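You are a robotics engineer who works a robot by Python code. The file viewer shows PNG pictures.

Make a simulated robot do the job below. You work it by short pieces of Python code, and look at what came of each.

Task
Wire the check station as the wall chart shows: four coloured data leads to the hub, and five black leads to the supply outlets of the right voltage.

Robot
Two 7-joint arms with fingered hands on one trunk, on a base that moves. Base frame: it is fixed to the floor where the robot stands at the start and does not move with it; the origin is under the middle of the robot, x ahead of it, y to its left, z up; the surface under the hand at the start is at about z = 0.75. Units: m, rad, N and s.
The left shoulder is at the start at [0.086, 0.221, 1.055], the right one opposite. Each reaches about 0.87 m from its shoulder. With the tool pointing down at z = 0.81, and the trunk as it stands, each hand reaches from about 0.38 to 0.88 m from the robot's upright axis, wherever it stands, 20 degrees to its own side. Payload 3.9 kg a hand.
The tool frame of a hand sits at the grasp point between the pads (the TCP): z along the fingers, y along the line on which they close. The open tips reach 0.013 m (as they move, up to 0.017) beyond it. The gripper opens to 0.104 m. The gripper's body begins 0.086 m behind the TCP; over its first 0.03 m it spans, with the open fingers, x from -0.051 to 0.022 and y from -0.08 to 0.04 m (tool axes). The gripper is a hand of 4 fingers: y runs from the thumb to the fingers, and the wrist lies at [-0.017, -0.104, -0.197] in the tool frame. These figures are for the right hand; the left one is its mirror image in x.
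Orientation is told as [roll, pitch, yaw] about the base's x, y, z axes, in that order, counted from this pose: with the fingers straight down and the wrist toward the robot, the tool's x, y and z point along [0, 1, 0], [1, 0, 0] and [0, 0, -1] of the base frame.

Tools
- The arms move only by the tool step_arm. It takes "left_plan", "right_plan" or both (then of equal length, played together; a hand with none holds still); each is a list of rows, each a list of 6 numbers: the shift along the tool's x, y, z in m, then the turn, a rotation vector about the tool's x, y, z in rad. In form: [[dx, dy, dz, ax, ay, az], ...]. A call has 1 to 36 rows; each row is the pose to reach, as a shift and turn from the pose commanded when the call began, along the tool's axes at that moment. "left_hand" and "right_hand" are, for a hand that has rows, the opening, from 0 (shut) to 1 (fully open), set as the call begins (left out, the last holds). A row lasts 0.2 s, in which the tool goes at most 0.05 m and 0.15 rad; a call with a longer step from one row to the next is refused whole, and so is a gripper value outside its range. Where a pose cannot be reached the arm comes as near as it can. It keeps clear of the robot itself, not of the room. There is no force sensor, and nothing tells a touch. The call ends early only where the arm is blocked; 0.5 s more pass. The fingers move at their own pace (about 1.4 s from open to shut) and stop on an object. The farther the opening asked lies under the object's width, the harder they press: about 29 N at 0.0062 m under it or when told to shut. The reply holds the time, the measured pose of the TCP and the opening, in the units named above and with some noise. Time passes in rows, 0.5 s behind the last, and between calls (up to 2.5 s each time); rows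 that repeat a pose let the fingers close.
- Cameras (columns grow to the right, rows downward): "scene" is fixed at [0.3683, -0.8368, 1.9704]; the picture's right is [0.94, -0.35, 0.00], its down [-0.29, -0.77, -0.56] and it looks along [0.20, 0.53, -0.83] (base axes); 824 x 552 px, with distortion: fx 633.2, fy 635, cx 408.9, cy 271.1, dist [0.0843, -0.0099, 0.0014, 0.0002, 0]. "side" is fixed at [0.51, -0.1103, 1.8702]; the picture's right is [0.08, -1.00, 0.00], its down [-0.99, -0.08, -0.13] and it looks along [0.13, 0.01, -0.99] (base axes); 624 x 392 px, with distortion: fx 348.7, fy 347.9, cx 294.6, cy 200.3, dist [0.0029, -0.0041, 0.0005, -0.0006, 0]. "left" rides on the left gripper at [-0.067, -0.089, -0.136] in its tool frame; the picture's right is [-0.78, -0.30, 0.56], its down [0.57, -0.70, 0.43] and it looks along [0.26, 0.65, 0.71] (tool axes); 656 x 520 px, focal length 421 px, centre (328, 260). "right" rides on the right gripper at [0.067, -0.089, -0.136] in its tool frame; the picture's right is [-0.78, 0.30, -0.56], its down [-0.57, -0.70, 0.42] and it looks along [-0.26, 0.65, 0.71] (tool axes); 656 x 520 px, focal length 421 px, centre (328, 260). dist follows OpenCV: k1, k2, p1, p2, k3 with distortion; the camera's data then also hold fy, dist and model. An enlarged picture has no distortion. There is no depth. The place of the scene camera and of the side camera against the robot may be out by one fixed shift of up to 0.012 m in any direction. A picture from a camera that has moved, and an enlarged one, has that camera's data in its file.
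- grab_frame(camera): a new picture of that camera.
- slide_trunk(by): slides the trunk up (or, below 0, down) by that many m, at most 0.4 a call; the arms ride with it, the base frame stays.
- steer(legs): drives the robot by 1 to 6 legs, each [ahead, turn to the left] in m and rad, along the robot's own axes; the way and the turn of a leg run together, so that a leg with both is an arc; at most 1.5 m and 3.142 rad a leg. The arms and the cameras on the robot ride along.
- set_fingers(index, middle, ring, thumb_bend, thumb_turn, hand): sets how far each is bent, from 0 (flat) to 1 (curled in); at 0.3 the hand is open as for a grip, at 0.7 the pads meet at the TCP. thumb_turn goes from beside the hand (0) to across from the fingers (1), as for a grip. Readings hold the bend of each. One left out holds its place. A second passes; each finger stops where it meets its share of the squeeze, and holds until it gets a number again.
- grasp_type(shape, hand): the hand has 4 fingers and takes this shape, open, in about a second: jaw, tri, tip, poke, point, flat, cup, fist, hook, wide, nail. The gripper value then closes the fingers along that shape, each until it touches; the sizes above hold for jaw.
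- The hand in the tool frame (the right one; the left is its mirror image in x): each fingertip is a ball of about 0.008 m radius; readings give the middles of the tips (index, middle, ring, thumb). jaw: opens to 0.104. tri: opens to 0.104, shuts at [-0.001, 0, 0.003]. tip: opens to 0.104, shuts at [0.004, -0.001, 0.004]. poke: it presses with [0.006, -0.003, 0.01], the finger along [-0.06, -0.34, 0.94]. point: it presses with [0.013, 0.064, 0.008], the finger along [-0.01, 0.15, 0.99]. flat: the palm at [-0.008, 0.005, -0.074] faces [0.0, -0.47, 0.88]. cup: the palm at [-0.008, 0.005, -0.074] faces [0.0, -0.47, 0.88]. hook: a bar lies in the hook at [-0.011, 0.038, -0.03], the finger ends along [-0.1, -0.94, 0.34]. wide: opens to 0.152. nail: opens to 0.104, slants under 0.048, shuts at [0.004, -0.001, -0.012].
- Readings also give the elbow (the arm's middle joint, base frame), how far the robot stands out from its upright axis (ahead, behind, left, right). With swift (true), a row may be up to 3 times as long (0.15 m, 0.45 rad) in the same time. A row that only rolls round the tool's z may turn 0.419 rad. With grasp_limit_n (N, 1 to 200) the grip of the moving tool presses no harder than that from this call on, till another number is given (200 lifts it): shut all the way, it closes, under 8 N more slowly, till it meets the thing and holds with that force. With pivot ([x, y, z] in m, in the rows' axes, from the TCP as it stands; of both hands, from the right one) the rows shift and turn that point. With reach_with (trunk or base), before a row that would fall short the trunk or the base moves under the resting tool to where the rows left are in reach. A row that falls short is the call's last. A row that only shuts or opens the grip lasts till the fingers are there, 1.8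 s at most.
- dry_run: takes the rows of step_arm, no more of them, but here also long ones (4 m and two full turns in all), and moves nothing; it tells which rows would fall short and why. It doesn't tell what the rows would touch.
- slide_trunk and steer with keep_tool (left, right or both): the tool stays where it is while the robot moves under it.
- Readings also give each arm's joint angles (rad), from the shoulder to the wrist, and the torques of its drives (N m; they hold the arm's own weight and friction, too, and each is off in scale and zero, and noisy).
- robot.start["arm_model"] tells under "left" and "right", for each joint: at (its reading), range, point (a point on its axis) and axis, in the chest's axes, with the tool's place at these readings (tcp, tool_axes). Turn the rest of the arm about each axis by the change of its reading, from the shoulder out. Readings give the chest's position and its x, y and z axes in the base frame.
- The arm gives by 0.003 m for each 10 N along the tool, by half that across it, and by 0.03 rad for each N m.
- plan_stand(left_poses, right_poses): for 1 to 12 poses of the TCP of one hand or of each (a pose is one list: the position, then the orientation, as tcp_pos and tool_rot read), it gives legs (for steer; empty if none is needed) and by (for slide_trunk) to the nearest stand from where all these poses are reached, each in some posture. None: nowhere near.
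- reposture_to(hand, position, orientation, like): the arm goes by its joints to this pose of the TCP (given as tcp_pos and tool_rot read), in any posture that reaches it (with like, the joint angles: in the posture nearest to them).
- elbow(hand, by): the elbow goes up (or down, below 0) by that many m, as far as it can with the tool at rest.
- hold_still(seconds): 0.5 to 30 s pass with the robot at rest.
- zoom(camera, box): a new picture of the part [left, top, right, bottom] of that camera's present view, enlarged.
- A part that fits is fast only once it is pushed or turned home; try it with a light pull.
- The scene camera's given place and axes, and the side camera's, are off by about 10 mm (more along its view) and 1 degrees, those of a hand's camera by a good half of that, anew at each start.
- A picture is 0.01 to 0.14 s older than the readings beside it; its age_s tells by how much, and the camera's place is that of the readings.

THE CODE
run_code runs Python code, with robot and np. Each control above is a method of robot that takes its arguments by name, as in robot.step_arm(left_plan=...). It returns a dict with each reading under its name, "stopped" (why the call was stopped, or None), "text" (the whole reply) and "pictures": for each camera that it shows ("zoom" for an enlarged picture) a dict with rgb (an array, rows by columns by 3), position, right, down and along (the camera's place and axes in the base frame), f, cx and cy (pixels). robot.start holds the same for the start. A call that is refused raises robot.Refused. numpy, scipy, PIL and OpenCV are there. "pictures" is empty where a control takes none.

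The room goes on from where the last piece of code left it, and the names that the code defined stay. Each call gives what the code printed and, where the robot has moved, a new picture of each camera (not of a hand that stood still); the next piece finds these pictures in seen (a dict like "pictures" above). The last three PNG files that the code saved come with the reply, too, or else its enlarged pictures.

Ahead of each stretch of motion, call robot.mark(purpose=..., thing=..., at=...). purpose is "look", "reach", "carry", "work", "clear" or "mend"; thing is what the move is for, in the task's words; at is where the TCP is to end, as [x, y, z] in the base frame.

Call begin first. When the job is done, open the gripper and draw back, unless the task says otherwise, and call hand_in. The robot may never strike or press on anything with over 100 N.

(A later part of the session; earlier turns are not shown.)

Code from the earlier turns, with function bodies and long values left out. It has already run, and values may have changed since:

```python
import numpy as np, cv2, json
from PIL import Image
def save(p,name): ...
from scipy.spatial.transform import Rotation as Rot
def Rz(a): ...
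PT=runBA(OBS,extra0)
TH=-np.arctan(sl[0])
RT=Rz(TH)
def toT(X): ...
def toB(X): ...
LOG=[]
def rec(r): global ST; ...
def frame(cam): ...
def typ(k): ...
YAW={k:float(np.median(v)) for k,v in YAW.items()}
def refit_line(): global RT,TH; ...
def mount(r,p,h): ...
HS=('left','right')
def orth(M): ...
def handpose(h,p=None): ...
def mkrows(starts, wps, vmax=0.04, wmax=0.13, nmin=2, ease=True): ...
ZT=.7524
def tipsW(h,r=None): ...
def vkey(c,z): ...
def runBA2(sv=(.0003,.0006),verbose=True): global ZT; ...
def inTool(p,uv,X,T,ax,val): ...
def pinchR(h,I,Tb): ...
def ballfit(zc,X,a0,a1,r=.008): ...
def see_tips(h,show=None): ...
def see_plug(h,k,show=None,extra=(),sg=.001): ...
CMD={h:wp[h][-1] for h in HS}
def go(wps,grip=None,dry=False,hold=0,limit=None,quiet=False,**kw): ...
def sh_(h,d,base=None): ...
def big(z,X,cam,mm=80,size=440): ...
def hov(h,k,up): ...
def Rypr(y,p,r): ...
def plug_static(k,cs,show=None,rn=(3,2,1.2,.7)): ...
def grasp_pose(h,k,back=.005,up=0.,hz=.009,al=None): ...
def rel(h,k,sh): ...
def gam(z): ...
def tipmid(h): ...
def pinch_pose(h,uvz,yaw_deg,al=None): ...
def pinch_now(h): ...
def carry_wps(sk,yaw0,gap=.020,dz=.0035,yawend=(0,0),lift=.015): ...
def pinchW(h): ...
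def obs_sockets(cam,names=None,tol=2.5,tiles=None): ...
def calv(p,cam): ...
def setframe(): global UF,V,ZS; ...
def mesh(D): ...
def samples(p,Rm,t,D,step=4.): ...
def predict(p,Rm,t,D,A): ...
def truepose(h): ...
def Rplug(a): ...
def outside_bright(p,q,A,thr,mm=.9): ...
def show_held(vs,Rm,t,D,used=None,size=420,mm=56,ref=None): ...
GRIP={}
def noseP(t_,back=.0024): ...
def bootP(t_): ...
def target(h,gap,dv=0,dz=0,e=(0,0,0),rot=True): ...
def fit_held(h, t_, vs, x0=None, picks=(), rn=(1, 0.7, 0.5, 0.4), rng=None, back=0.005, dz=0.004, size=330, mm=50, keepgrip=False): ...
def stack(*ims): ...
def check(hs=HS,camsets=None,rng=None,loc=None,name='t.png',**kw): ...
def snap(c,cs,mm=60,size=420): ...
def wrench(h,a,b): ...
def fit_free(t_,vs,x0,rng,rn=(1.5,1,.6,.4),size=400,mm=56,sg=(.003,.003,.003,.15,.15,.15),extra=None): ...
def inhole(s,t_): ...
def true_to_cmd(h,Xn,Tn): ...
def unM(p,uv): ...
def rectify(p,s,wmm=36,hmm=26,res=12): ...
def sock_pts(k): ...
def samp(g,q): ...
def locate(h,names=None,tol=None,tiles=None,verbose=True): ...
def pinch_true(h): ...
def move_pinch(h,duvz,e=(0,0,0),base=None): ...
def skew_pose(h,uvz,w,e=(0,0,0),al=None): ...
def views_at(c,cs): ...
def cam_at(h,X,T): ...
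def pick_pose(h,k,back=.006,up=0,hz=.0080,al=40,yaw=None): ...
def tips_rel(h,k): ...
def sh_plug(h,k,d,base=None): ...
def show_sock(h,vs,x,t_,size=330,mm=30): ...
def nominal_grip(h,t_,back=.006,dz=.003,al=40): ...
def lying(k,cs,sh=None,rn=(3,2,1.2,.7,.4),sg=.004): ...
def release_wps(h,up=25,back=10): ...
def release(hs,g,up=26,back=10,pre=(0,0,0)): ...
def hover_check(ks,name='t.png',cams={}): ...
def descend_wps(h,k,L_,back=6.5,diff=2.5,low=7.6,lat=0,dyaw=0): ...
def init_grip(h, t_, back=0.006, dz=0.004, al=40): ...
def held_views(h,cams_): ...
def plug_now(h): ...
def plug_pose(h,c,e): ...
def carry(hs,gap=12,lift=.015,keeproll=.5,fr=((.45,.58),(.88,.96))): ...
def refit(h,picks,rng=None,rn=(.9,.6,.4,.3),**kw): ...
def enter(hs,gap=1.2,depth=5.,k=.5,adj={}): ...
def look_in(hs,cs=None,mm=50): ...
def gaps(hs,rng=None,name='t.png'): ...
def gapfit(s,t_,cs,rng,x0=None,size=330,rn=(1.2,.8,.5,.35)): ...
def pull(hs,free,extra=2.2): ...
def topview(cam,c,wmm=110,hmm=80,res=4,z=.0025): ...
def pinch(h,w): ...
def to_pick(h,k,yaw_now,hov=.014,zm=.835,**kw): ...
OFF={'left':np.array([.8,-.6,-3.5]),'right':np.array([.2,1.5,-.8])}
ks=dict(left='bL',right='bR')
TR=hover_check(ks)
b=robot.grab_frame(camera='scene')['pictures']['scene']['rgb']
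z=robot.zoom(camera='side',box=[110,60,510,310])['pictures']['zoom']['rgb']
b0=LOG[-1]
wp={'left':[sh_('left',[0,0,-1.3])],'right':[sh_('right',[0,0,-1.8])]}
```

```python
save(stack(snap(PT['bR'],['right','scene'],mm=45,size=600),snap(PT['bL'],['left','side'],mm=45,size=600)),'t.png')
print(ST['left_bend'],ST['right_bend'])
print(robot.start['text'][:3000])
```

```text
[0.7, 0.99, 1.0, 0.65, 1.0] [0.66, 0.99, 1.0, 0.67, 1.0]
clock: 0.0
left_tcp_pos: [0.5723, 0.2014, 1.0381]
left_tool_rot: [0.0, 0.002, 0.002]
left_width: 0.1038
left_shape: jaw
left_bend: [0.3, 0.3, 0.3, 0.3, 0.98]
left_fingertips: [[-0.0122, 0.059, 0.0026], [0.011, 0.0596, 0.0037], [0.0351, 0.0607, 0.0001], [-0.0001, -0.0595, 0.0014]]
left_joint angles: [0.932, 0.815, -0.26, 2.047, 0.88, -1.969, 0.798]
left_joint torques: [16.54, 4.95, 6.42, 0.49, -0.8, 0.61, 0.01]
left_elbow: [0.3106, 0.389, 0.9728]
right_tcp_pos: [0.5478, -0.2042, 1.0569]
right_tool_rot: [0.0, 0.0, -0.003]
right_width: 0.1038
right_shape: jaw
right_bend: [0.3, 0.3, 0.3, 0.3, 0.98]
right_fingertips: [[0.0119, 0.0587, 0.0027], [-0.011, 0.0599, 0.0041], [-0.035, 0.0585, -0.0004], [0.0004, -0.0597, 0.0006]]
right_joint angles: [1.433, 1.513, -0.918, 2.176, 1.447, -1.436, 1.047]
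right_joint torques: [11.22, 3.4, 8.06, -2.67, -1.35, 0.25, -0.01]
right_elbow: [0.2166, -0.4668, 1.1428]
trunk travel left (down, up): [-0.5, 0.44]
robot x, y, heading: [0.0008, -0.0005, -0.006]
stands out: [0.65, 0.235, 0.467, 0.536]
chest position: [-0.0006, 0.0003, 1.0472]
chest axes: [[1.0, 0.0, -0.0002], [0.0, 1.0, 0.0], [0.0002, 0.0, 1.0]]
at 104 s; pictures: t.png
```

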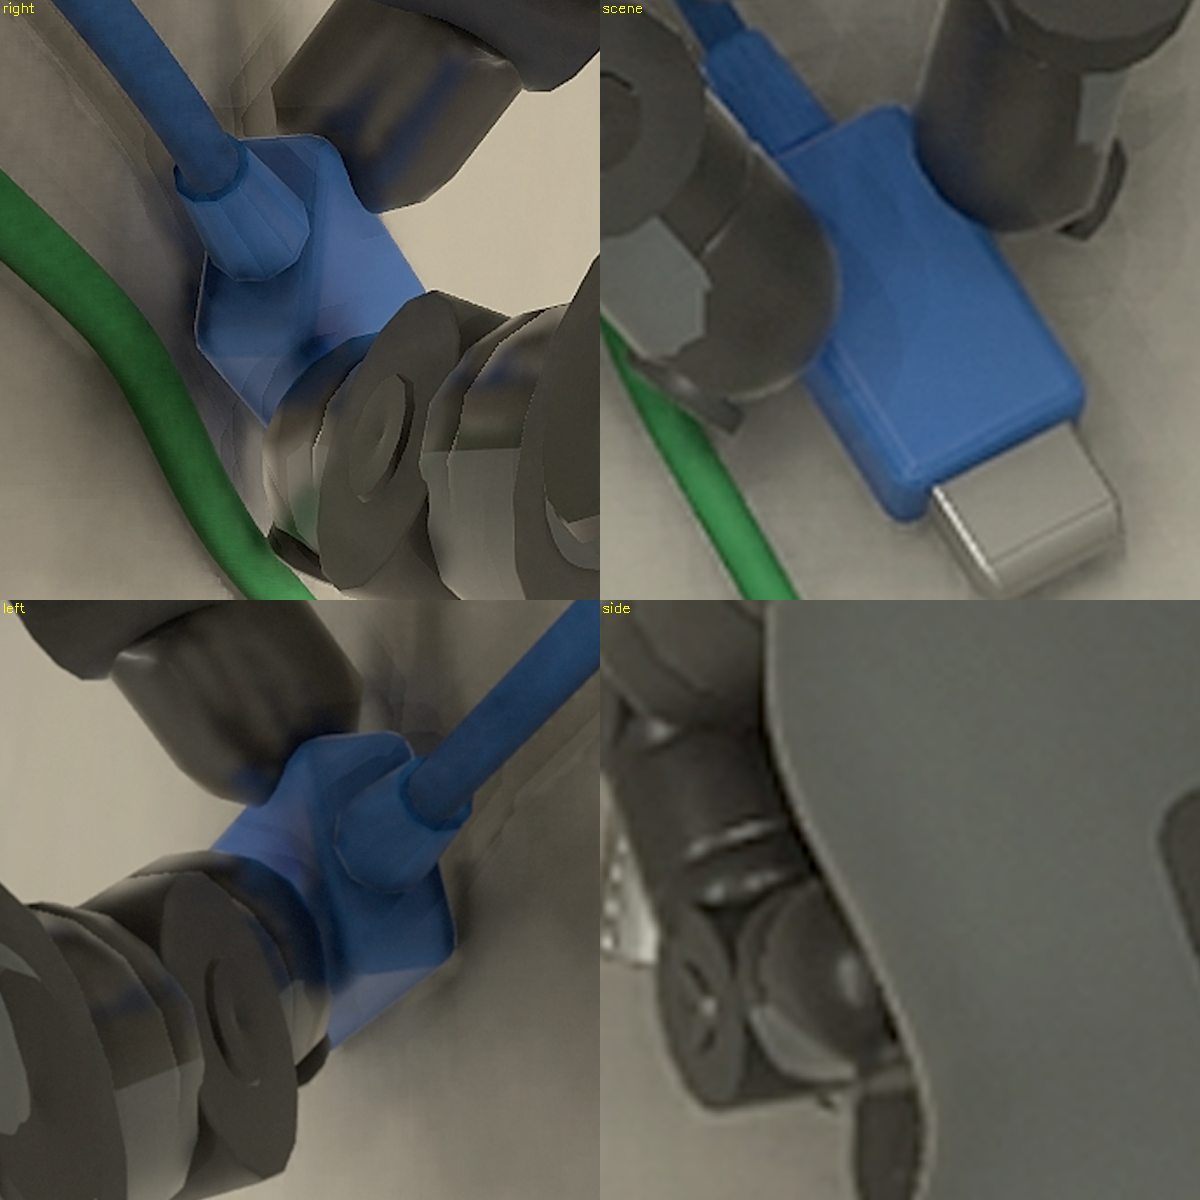

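```python
h='right';k='bR'
c=PT[k].copy(); c[2]=ZT+.00435
vs=views_at(c,['right','scene']); x0=np.hstack([c,YAW[k]-TH,0,0])
x,im=fit_free('U',vs,x0,{'right':(-30,-8,0),'scene':(-2,30,0)},rn=(2,1.5,1,.6,.4),size=450,mm=50,sg=(.002,.002,.002,.1,.1,.2))
print(toT(x[:3]),(x[2]-ZT)*1000,np.degrees(x[3:]))
X,T=truepose(h); tp=np.array(see_tips(h))@T.T+X; print((tp-x[:3])@Rplug(x[3:])*1000)
h='left';k='bL'
c=PT[k].copy(); c[2]=ZT+.00435
vs=views_at(c,['left']); x0=np.hstack([c+toB([-.003,0,0]),YAW[k]-TH,0,0])
x2,im2=fit_free('U',vs,x0,{'left':(-30,-8,0)},rn=(3,2,1.5,1,.6,.4),size=450,mm=50,sg=(.003,.001,.002,.1,.1,.2))
print(toT(x2[:3]),(x2[2]-ZT)*1000,np.degrees(x2[3:]))
X,T=truepose(h); tp=np.array(see_tips(h))@T.T+X; print((tp-x2[:3])@Rplug(x2[3:])*1000)
save(np.hstack([im,im2]),'t.png')
```

```text
[ 0.67   -0.4707  0.7549] 3.950623989130597 [-88.1375   0.0575   0.2275]
right tips seen [0.0075 0.0119 0.0058] [-0.0024 -0.0134  0.0037] read [0.0074 0.0118 0.0058] [-0.0019 -0.0129  0.0036]
[[ -5.4203  13.8291   3.4102]
 [ -4.5049 -13.2075   7.3961]]
[0.6673 0.1737 0.7562] 5.266790570660818 [79.5238 -0.4201 -4.9813]
left tips seen [-0.0074  0.0094  0.0032] [ 0.0021 -0.0084  0.0013] read [-0.0074  0.0093  0.0033] [ 0.0025 -0.009   0.0014]
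[[ -6.2357 -14.0276   4.4183]
 [ -4.8195   5.2159  10.8547]]
at 104 s; pictures: t.png
```

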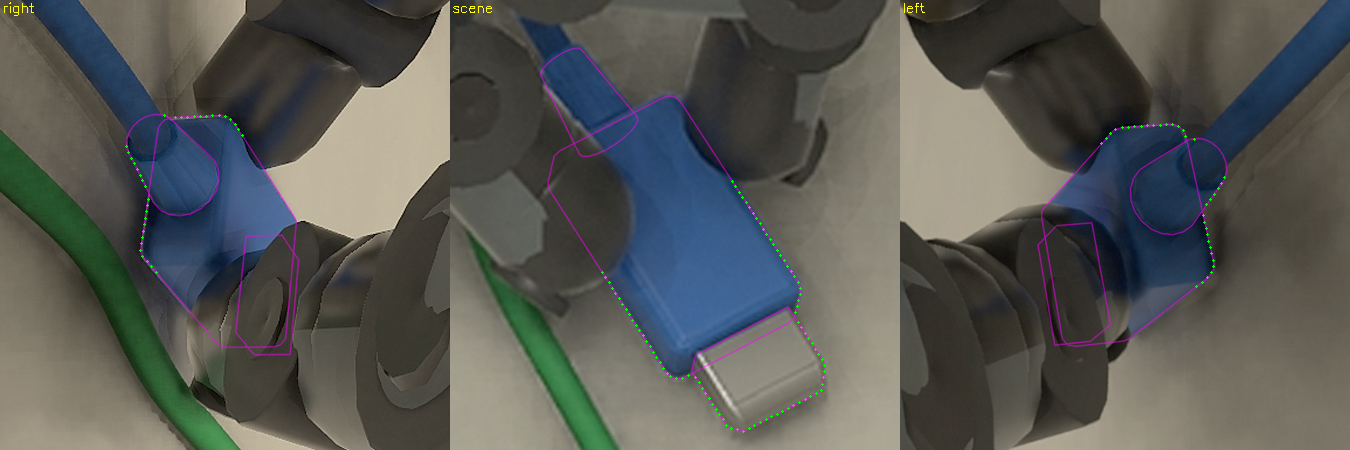

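```python
PU={'right':(np.array([.0075,.0120,.0055]),np.array([-.0007,-.0134,.0035])),'left':(np.array([-.0086,.0114,.0050]),np.array([0.,-.0136,.0040]))}
_pinch_old=pinch
def pinch(h,w):
    return PU[h] if w>.014 else _pinch_old(h,w)
PT['bR']=np.hstack([x[:2],ZT+.00435]); YAW['bR']=TH+x[3]
PT['bL']=np.hstack([x2[:2],ZT+.00435]); YAW['bL']=TH+np.radians(81.5)
OFF['left']=np.array([.3,-.6,-3.0]); OFF['right']=np.array([.4,1.6,-.2])
def free_tips(h,g):
    y=(g-.24)*.052
    return np.array({'right':[[.0075,.0200+y,.0040],[-.0006,-.0215-y,.0030]],'left':[[-.0087,.0189+y,.0036],[-.0003,-.0211-y,.0038]]}[h])
def pred(h,k,P,g):
    X,T=P; W=free_tips(h,g)@T.T+X+toB(OFF[h]/1000); L_=(W-PT[k])@Rz(YAW[k])*1000; L_[:,2]=(W[:,2]-ZT)*1000; return np.round(L_,1).tolist()
wp={'left':[pick_pose('left','bL',back=.005,hz=.0075,up=.008)],'right':[pick_pose('right','bR',back=.005,hz=.0075,up=.002)]}
for h in HS: print(h,pred(h,ks[h],wp[h][0],.2),pred(h,ks[h],CMD[h],.2),np.degrees(toT(Rot.from_matrix(wp[h][0][1]@CMD[h][1].T).as_rotvec())))
```

```text
left [[-4.7, -18.3, 17.8], [-6.6, 18.3, 14.2]] [[-5.6, -20.0, 8.1], [-6.7, 16.8, 8.1]] [-0.7953 -5.4907  1.1515]
right [[-4.8, 18.9, 12.1], [-6.5, -19.1, 8.3]] [[-5.7, 19.8, 7.5], [-8.0, -18.4, 8.0]] [ 0.2516 -6.4114  0.8272]
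at 104 s; pictures: none, as the robot has not moved
```

```python
robot.mark(purpose='mend',thing='blue data lead: grip anew with the thumbs lower',at=wp['left'][-1][0].tolist())
go(wp,grip={h:.2 for h in HS},vmax=.006,hold=1)
TR=hover_check(ks)
for h in HS: print(wrench(h,b0,LOG[-1])[0])
```

```text
left 2 rows; cam-cmd [-1.1  0.1 -2.9] tcp-cmd [ 0.3 -0.5 -3.2] deg [-0.42  0.18 -0.14] w 0.018 tips [-0.0075, 0.0161, 0.0044] [0.0012, -0.0159, 0.0027]
right 2 rows; cam-cmd [0.3 1.3 1.1] tcp-cmd [ 1.1  0.1 -0.2] deg [-0.19 -0.39  0.27] w 0.0223 tips [0.0085, 0.0181, 0.0041] [-0.0026, -0.0173, 0.0018]
left located scP:31/0.06 prD:24/0.02 prP:20/0.11 shift [ 0.25 -0.09  0.03] mrad [-0.4 -0.3 -0. ]
bL seen shift [-3.   1.5 -0.6] along ray -0.6 yaw 85.4 was 81.5
left tips seen [-0.0083  0.0169  0.0042] [ 0.0002 -0.0171  0.0037] read [-0.0075  0.0161  0.0044] [ 0.0012 -0.0159  0.0027]
left tips (fwd,left,height) [[-3.7, -16.9, 17.8], [-5.4, 18.0, 15.3]] mid [-4.5  0.6 16.5] true-cmd [-1.   0.  -2.8]
right located sdP:20/0.08 kcD:8/0.01 shift [ 0.18 -0.67 -0.58] mrad [-0.2  0.   0. ]
bR seen shift [-1.  -0.6  0.1] along ray -0.9 yaw -88.8 was -88.1
right tips seen [0.0076 0.0183 0.0035] [-0.0021 -0.0178  0.0023] read [0.0085 0.0181 0.0041] [-0.0026 -0.0173  0.0018]
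right tips (fwd,left,height) [[-4.2, 19.3, 13.4], [-4.5, -18.0, 10.7]] mid [-4.3  0.7 12. ] true-cmd [0.5 0.6 0.5]
[ 0.3265 -0.1324 -0.5963]
[-1.4711  0.6293 -3.6543]
at 105 s; pictures: scene, right, left, side, t.png
```

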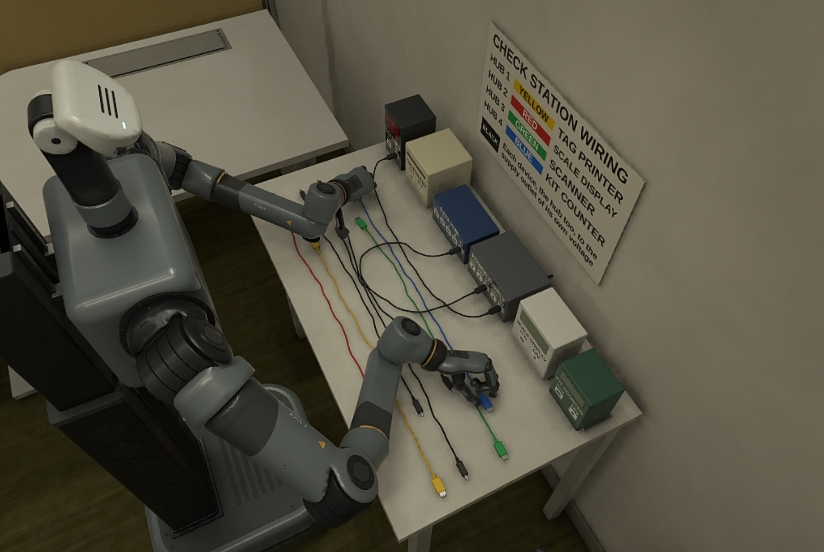

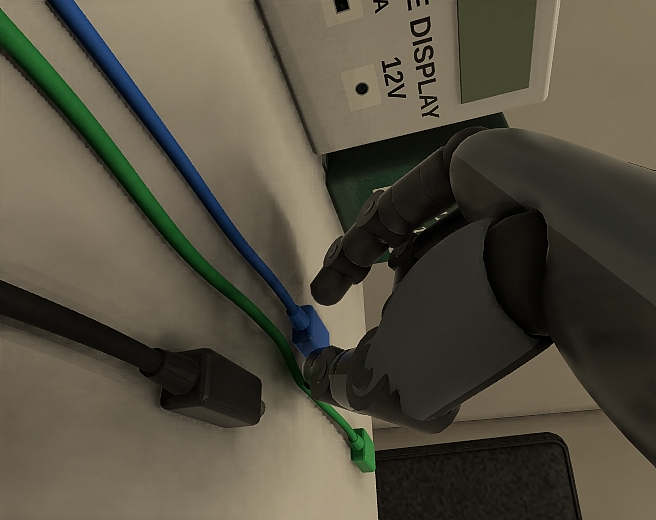

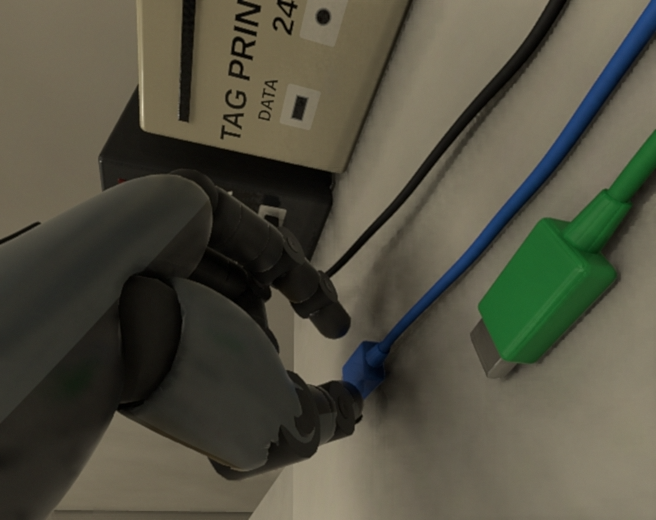

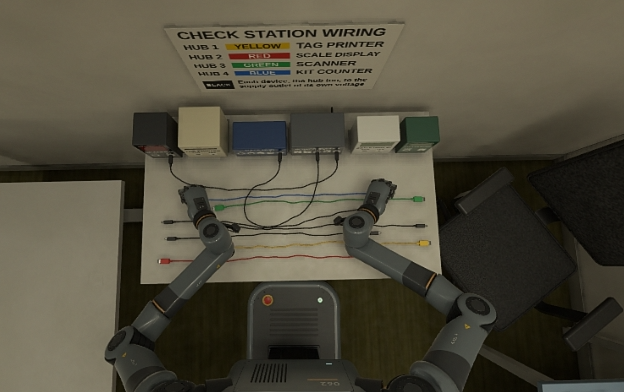

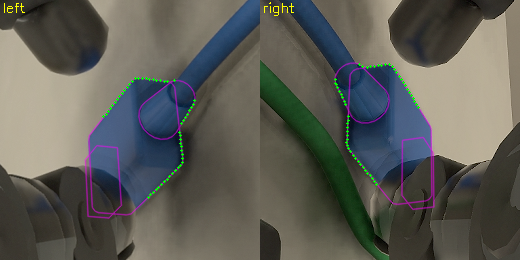

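```python
X,T=truepose('right'); tb=X+T@np.array([-.0021,-.0178,.0023])
X,T=truepose('left'); tbl=X+T@np.array([.0002,-.0171,.0037])
save(stack(snap(tb,['right','scene'],mm=36,size=600),snap(tbl,['left'],mm=36,size=600)),'t.png')
```

```text
at 105 s; pictures: t.png
```

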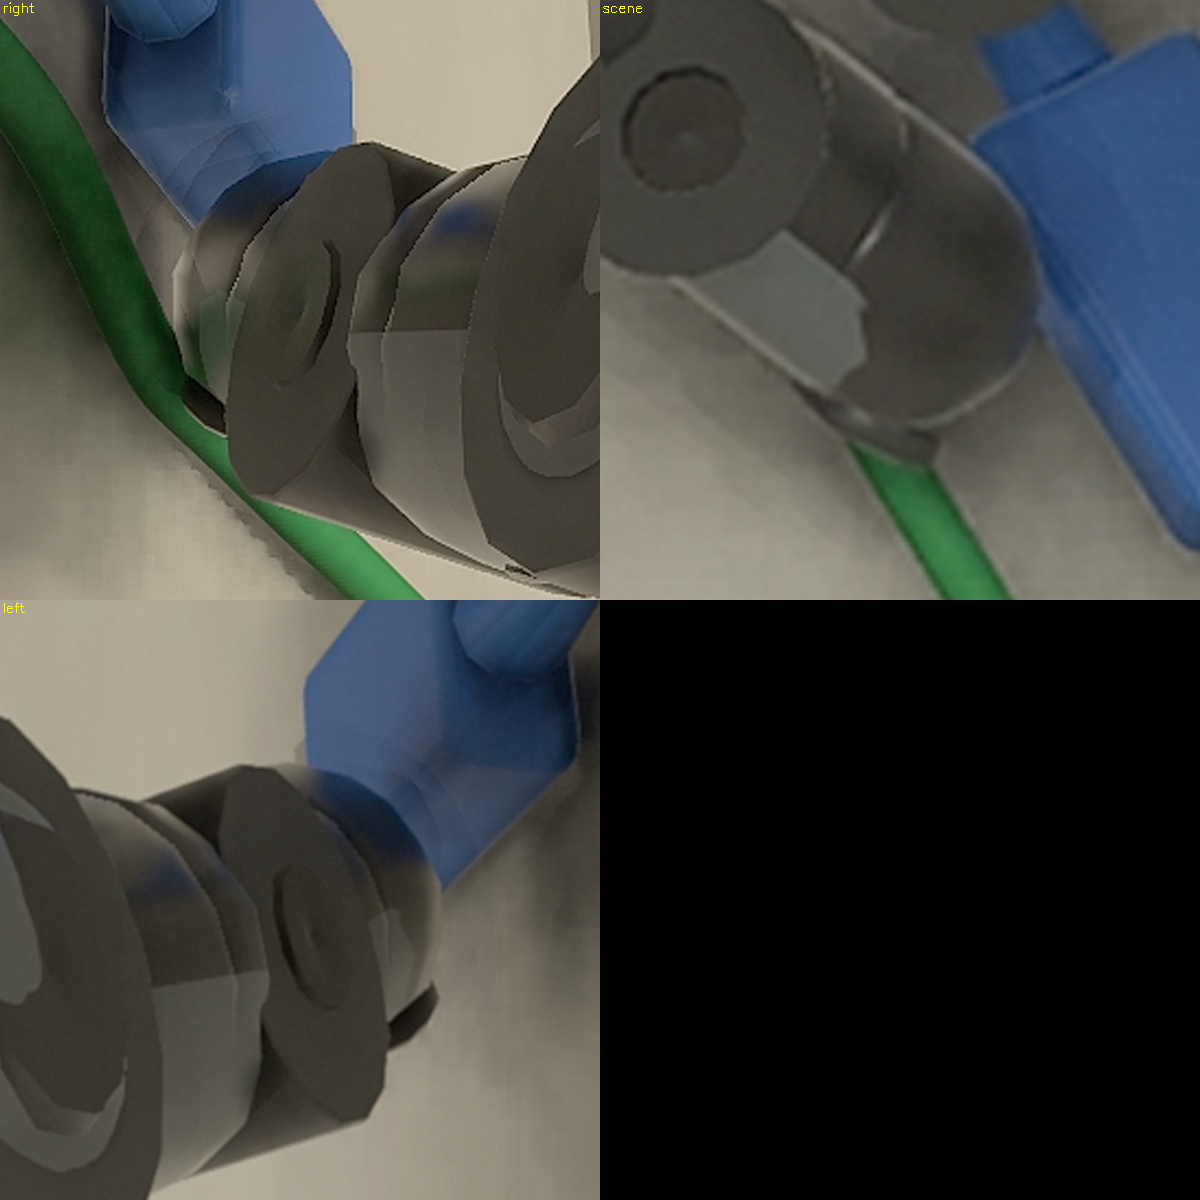

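```python
sh=[]; lying('bL',['left'],sh); lying('bR',['right','scene'],sh)
TR={h:tips_rel(h,ks[h]) for h in HS}
m=TR['left'].mean(0); mr=TR['right'].mean(0)
wp={'left':[sh_plug('left','bL',[-5-m[0],-m[1],-3]),sh_plug('left','bL',[-5-m[0],-m[1],-8.3])],'right':[sh_plug('right','bR',[-.5,2.5,0]),sh_plug('right','bR',[-1,3.2,-3.3])]}
go(wp,vmax=.006)
for h in HS:
    locate(h); TR[h]=tips_rel(h,ks[h]); print(wrench(h,b0,LOG[-1])[0])
save(stack(np.hstack(sh),np.hstack([snap(PT['bR'],['right','scene'],mm=50,size=400),snap(PT['bL'],['left'],mm=50,size=400)])),'t.png')
```

```text
bL [0.6634 0.1737 0.7553] shift [-3.9  0.1  0. ] yaw 85.8
bR [ 0.6699 -0.472   0.7551] shift [-0.1 -1.2 -0.2] yaw -88.7
left tips seen [-0.0083  0.0169  0.0042] [ 0.0002 -0.017   0.0037] read [-0.0075  0.0161  0.0044] [ 0.0012 -0.0159  0.0027]
left tips (fwd,left,height) [[-4.7, -20.5, 17.8], [-3.8, 14.4, 15.3]] mid [-4.2 -3.  16.6] true-cmd [-1.   0.  -2.8]
right tips seen [0.0076 0.0183 0.0035] [-0.0021 -0.0178  0.0023] read [0.0085 0.0181 0.0041] [-0.0026 -0.0173  0.0018]
right tips (fwd,left,height) [[-5.6, 19.4, 13.4], [-5.5, -17.9, 10.7]] mid [-5.6  0.8 12. ] true-cmd [0.5 0.6 0.5]
left 2 rows; cam-cmd [-1.5 -1.5 -0. ] tcp-cmd [-1.7 -1.5 -2.1] deg [-0.3   0.1  -0.02] w 0.0208 tips [-0.008, 0.0172, 0.0042] [0.0021, -0.0168, 0.002]
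right 2 rows; cam-cmd [ 0.1 -0.   4.5] tcp-cmd [0.7 0.4 4.1] deg [-0.33 -0.37  0.35] w 0.0219 tips [0.0085, 0.0176, 0.0042] [-0.0012, -0.0199, 0.0021]
left located scP:28/0.08 prD:24/0.03 prP:20/0.12 shift [ 0.39  0.23 -0.76] mrad [ 0.4 -0.3  0.2]
left tips seen [-0.0083  0.0175  0.0041] [ 0.0011 -0.0176  0.0029] read [-0.008   0.0172  0.0042] [ 0.0021 -0.0168  0.002 ]
left tips (fwd,left,height) [[-6.7, -18.1, 11.7], [-5.9, 18.2, 10.0]] mid [-6.3  0.1 10.9] true-cmd [-1.1 -1.3 -0.7]
[-1.099  -0.2358 -4.5102]
right located sdD:13/0.03 sdP:20/0.10 shift [ 0.05 -0.32  0.24] mrad [-0.3  0.4  0.2]
right tips seen [0.0074 0.0177 0.0037] [-0.0014 -0.021   0.0026] read [0.0085 0.0176 0.0042] [-0.0012 -0.0199  0.0021]
right tips (fwd,left,height) [[-5.6, 21.6, 14.2], [-6.4, -17.9, 10.3]] mid [-6.   1.9 12.2] true-cmd [ 0.1 -0.4  4.8]
[ 0.2517  2.1489 -9.8041]
at 106 s; pictures: scene, left, side, t.png
```

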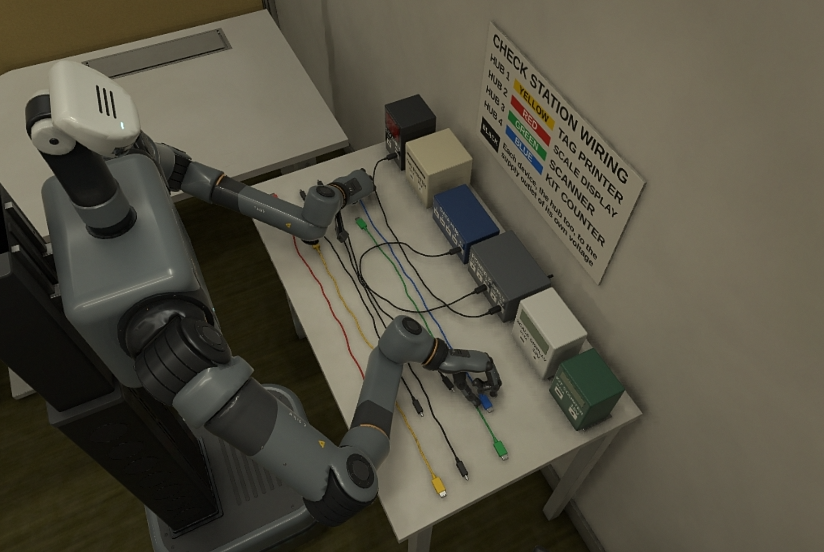

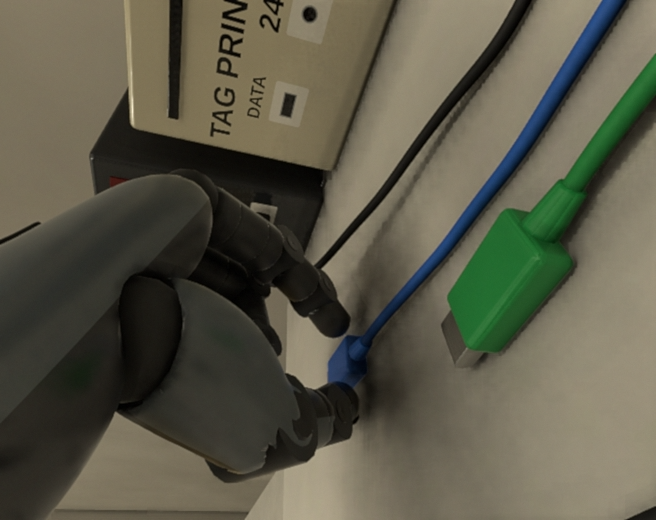

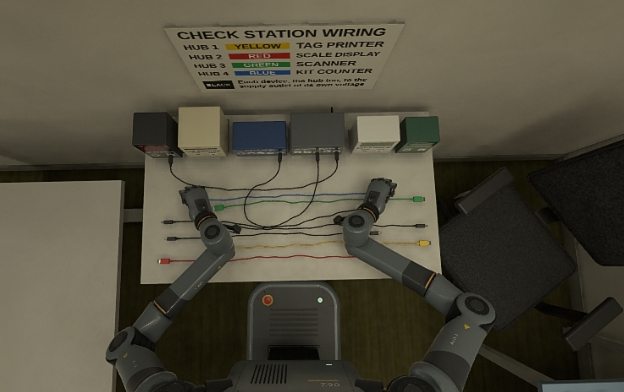

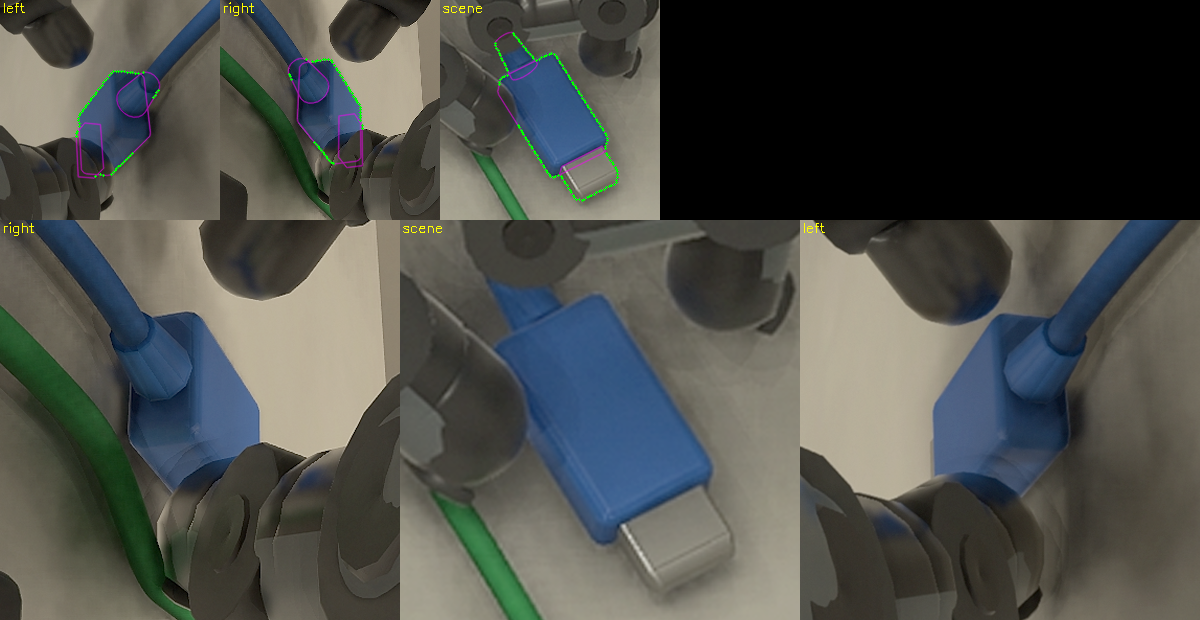

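```python
def roll_about_thumb(h,deg,dz=0):
    X,T=CMD[h]; tb=np.array(ST[h+'_fingertips'][3]); m=X+T@tb; Rd=Rot.from_rotvec(RT[:,1]*np.radians(deg)).as_matrix(); T2=Rd@T
    return m-T2@tb+[0,0,dz/1000],T2
go({'left':[roll_about_thumb('left',2.5,0)],'right':[roll_about_thumb('right',5,2.)]},vmax=.006)
go({h:[CMD[h]] for h in HS},grip={h:0 for h in HS},limit=8,hold=2)
def pinch_fit(ks,cams={'left':['left'],'right':['right','scene']},size=400):
    ims=[]
    for h,k in ks.items():
        locate(h); X,T=truepose(h); tp=np.array(see_tips(h))@T.T+X; m=tp.mean(0); n=Rz(YAW[k])[:,0]
        c=m+n*.005; c[2]=m[2]-.0047; vs=views_at(c,cams[h]); x0=np.hstack([c,YAW[k]-TH,0,0])
        x,im=fit_free('U',vs,x0,{h:(-30,-8,0),'scene':(-2,30,0)},rn=(2,1.5,1,.6,.4),size=size,mm=50,sg=(.0015,.0015,.002,.1,.1,.2)); ims.append(im)
        print(h,'plug',np.round(toT(x[:3]),4),'height',round((x[2]-ZT)*1000,1),'ypr',np.round(np.degrees(x[3:]),1),'tips in plug',np.round((tp-x[:3])@Rplug(x[3:])*1000,1).tolist(),'F',np.round(wrench(h,b0,LOG[-1])[0],1))
        GRIP[h]=(T.T@Rplug(x[3:]),T.T@(x[:3]-X),'U')
    save(np.hstack(ims),'t.png')
pinch_fit(ks)
```

```text
left 2 rows; cam-cmd [-0.7 -0.4 -0.3] tcp-cmd [-0.7 -1.1 -1.5] deg [ 0.09 -0.29  0.33] w 0.0207 tips [-0.008, 0.0172, 0.0042] [0.0006, -0.0175, 0.002]
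right 2 rows; cam-cmd [-1.1 -0.8  4.4] tcp-cmd [-0.7 -1.   3.5] deg [-0.13 -0.41  0.39] w 0.0208 tips [0.0085, 0.0176, 0.0042] [0.0001, -0.0189, 0.0025]
left 2 rows; cam-cmd [-1.3 -0.3 -1.8] tcp-cmd [ 0.1 -1.8 -2.5] deg [ 0.02 -0.56  0.37] w 0.0125 tips [-0.0079, 0.0116, 0.0037] [0.0022, -0.0134, 0.0031]
right 2 rows; cam-cmd [ 0.2 -0.7  2.4] tcp-cmd [-0.9  0.3  2.2] deg [ 0.09 -0.64  0.41] w 0.0105 tips [0.0073, 0.0132, 0.0043] [-0.0021, -0.013, 0.0022]
left located scD:8/0.25 scP:27/0.01 prD:24/0.03 prP:16/0.13 shift [ 0.77 -0.26  0.42] mrad [ 0.1 -0.5 -0.3]
left tips seen [-0.0081  0.0122  0.0033] [ 0.0014 -0.0143  0.0039] read [-0.0079  0.0116  0.0037] [ 0.0022 -0.0134  0.0031]
left plug [0.6635 0.1726 0.7554] height 4.4 ypr [81.   0.5  0.9] tips in plug [[-4.8, -13.6, 5.3], [-3.9, 14.6, 4.8]] F [-0.9 -0.2 -5.2]
right located sdP:20/0.08 shift [-0.4   0.67 -0.66] mrad [ 0.1 -0.5 -0.2]
right tips seen [0.0069 0.0136 0.0038] [-0.0022 -0.0134  0.0024] read [0.0073 0.0132 0.0043] [-0.0021 -0.013   0.0022]
right plug [ 0.6724 -0.4723  0.7556] height 4.6 ypr [-86.7  -0.3  -1.9] tips in plug [[-6.0, 14.9, 5.2], [-5.8, -13.6, 6.1]] F [-1.3  0.6 -3.3]
at 109 s; pictures: scene, right, left, side, t.png
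```

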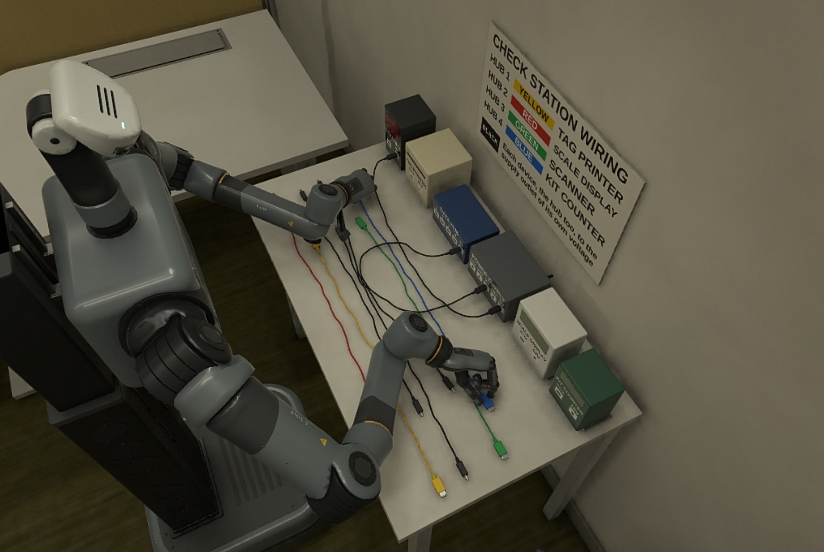

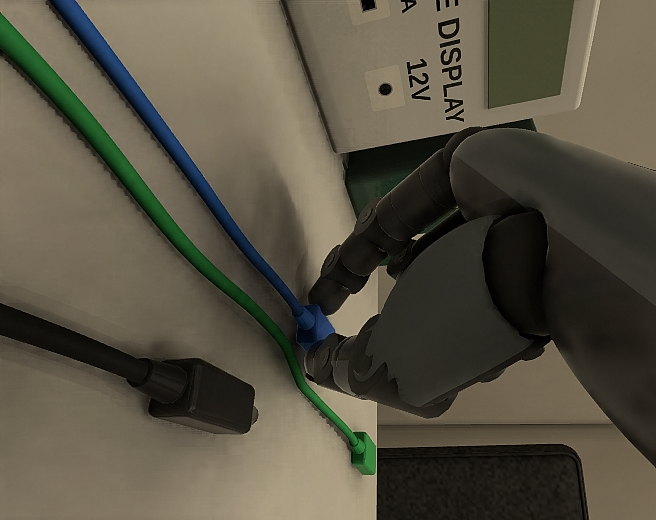

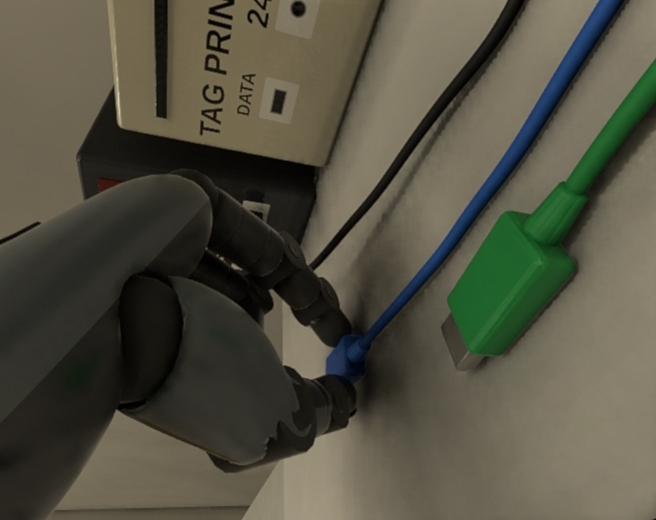

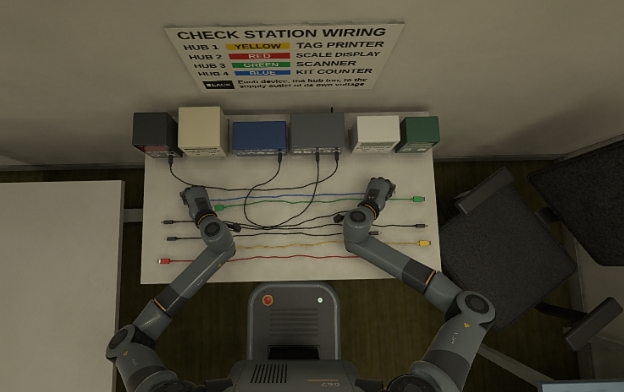

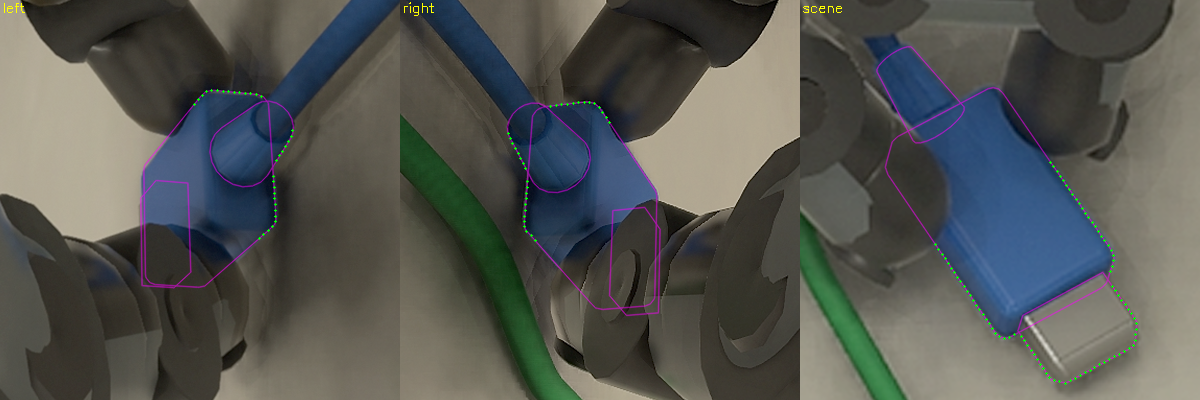

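```python
wp={'left':[sh_('left',[0,-.5,5]),sh_('left',[-2,-2,13])],'right':[sh_('right',[0,.5,5]),sh_('right',[-2,2,13])]}
robot.mark(purpose='carry',thing='blue data lead',at=wp['left'][-1][0].tolist())
go(wp,vmax=.007)
pinch_fit(ks)
```

```text
left 3 rows; cam-cmd [-0.   1.3 -4.4] tcp-cmd [ 0.2  0.8 -5.3] deg [-0.08 -0.19  0.31] w 0.0112 tips [-0.0077, 0.0124, 0.004] [0.0, -0.0162, 0.004]
right 3 rows; cam-cmd [ 0.1 -1.3 -0.6] tcp-cmd [ 0.4 -0.8 -0.4] deg [ 0.18 -0.42  0.39] w 0.009 tips [0.0076, 0.0088, 0.0037] [-0.001, -0.0095, 0.0017]
left located scP:32/0.02 prD:24/0.05 prP:20/0.08 shift [ 0.13 -0.17  0.06] mrad [-0.  -0.1 -0.5]
left tips seen [-0.0081  0.0124  0.0042] [-0.     -0.0152  0.0036] read [-0.0077  0.0124  0.004 ] [ 0.     -0.0162  0.004 ]
left plug [0.6623 0.1739 0.7635] height 12.5 ypr [86.5 -0.8 -4. ] tips in plug [[-7.0, -13.6, 5.4], [-5.4, 15.1, 7.3]] F [-0.9 -0.5  0.5]
right located sdD:13/0.03 sdP:20/0.06 kcD:15/0.05 shift [-0.15  0.25 -0.14] mrad [-0.3  0.  -0.2]
right tips seen [0.0064 0.0091 0.0029] [-0.0008 -0.0106  0.0025] read [0.0076 0.0088 0.0037] [-0.001  -0.0095  0.0017]
right plug [ 0.6675 -0.4685  0.7629] height 11.9 ypr [-77.2  13.  -22.2] tips in plug [[-3.6, 10.1, 12.1], [-6.4, -9.4, 4.9]] F [-0.7 -0.   0.8]
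at 110 s; pictures: scene, right, left, side, t.png
```

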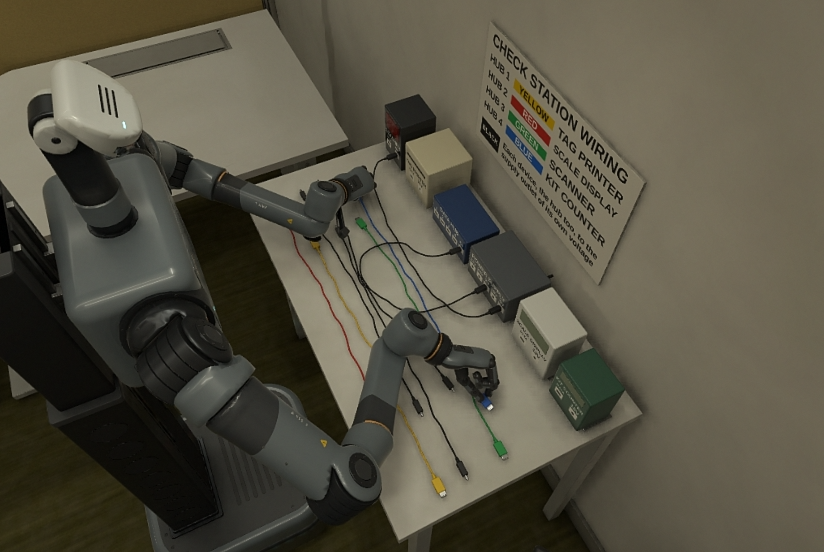

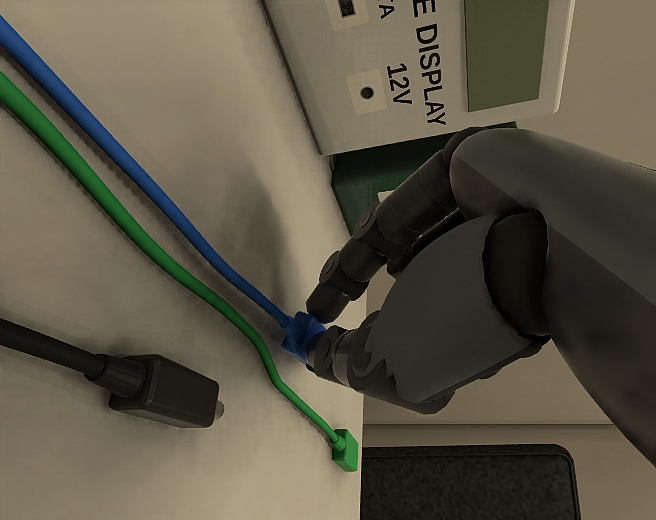

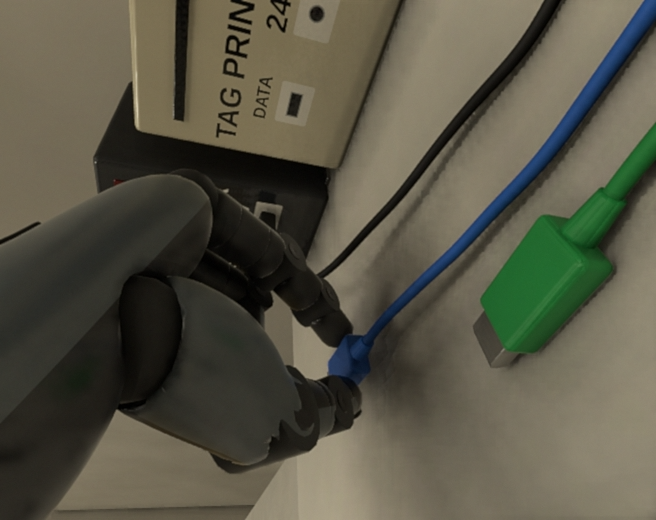

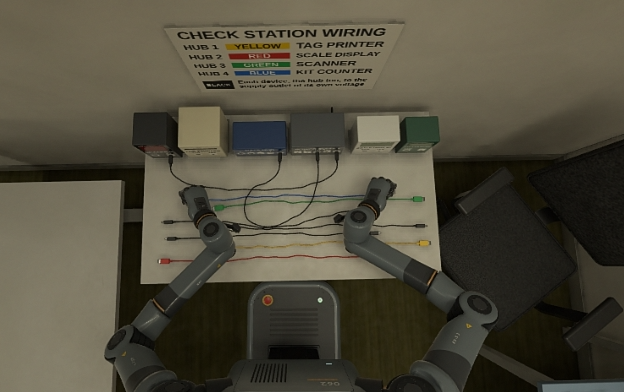

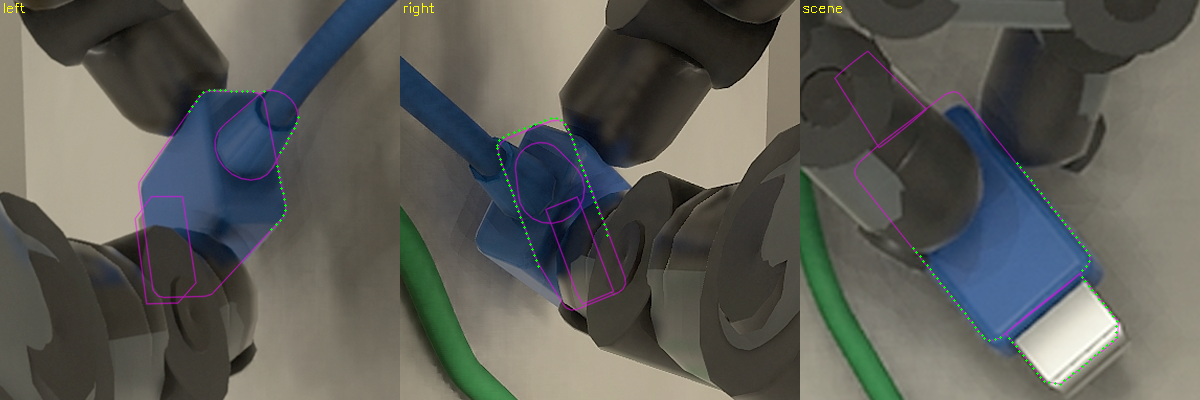

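```python
save(stack(snap(PT['bR']+[0,0,.006],['right','scene'],mm=55,size=500),snap(PT['bL']+[0,0,.008],['left'],mm=55,size=500)),'t.png')
r=robot.grab_frame(camera='left'); print({k:v for k,v in r.items() if 'tips' in k or 'width' in k or k=='clock'})
```

```text
{}
at 110 s; pictures: t.png
```

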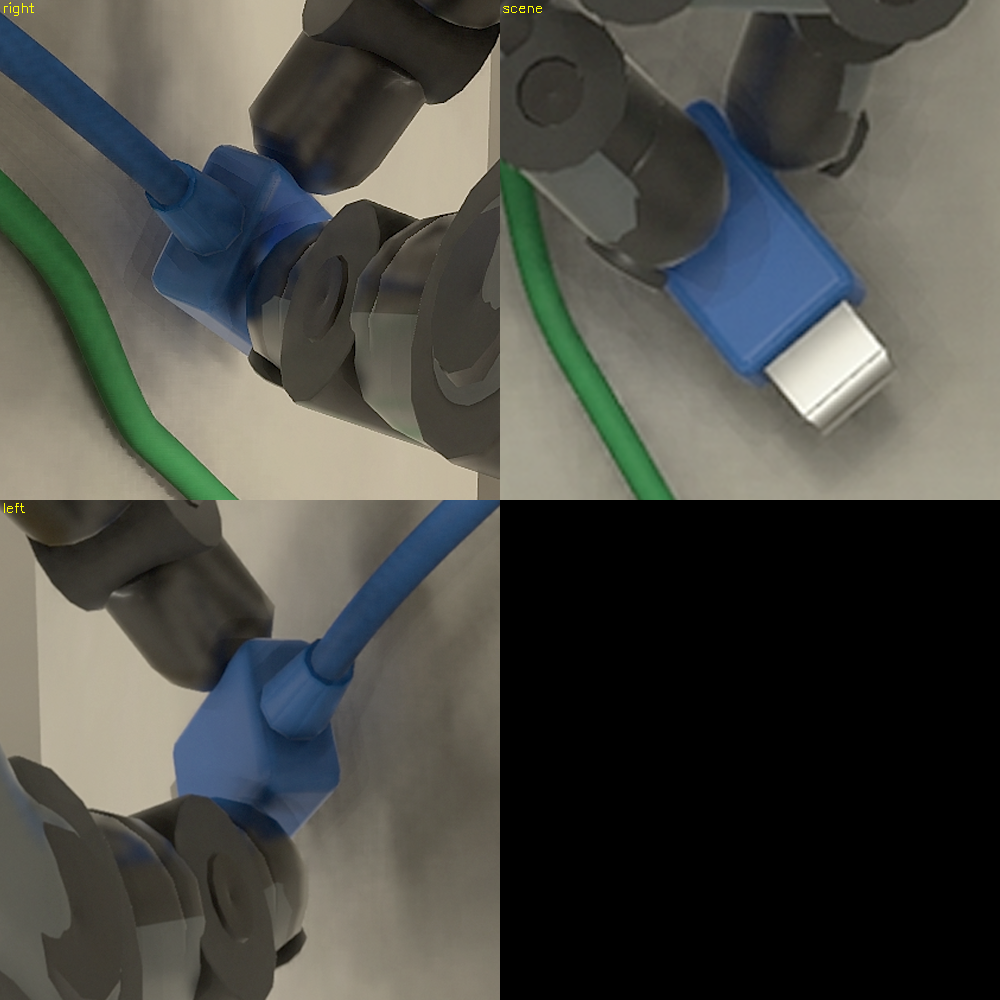

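```python
wp={'right':[sh_('right',[-2,-1,-3])]}
robot.mark(purpose='mend',thing='blue data lead: right plug rolled out of the pinch',at=wp['right'][-1][0].tolist())
go(wp,grip={'right':.22},vmax=.006,hold=1)
print(ST['left_fingertips'][0],ST['left_fingertips'][3],ST['clock'])
locate('right'); PT['bR']=PT['bR']+toB([-.003,.002,0]); sh=[]; lying('bR',['right','scene'],sh,rn=(4,3,2,1.2,.7,.4)); TR['right']=tips_rel('right','bR')
pinch_fit({'left':'bL'}); im=np.array(Image.open('t.png')); save(np.hstack([cv2.resize(sh[0],(800,400)),im]),'t.png')
```

```text
right 2 rows; cam-cmd [ 0.6 -0.4 -2.5] tcp-cmd [ 1.2  0.4 -0.3] deg [ 0.22 -0.41  0.34] w 0.0185 tips [0.0079, 0.0175, 0.0048] [-0.0006, -0.0191, 0.0032]
[-0.0088, 0.0119, 0.0035] [0.0, -0.0162, 0.004] 111.0
right located sdP:20/0.07 shift [0.28 0.25 1.74] mrad [0.1 0.7 0.3]
bR [ 0.6675 -0.4714  0.7547] shift [ 0.6 -1.4 -0.6] yaw -86.2
right tips seen [0.0072 0.0177 0.0043] [-0.0002 -0.0196  0.0037] read [0.0079 0.0175 0.0048] [-0.0006 -0.0191  0.0032]
right tips (fwd,left,height) [[-4.7, 21.1, 17.0], [-7.8, -16.8, 15.5]] mid [-6.3  2.2 16.3] true-cmd [ 0.9 -0.2 -0.7]
left located scP:33/0.02 prD:24/0.03 prP:20/0.08 shift [ 0.12 -0.09  0.02] mrad [-0.  -0.1 -0.5]
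left tips seen [-0.0083  0.0121  0.0031] [-0.0001 -0.0157  0.0038] read [-0.0088  0.0119  0.0035] [ 0.     -0.0162  0.004 ]
left plug [0.6623 0.174  0.7633] height 12.4 ypr [86.3 -1.1 -3.7] tips in plug [[-7.7, -13.4, 6.0], [-5.4, 15.4, 6.8]] F [-1.4 -0.9  0.8]
at 111 s; pictures: scene, right, side, t.png
```

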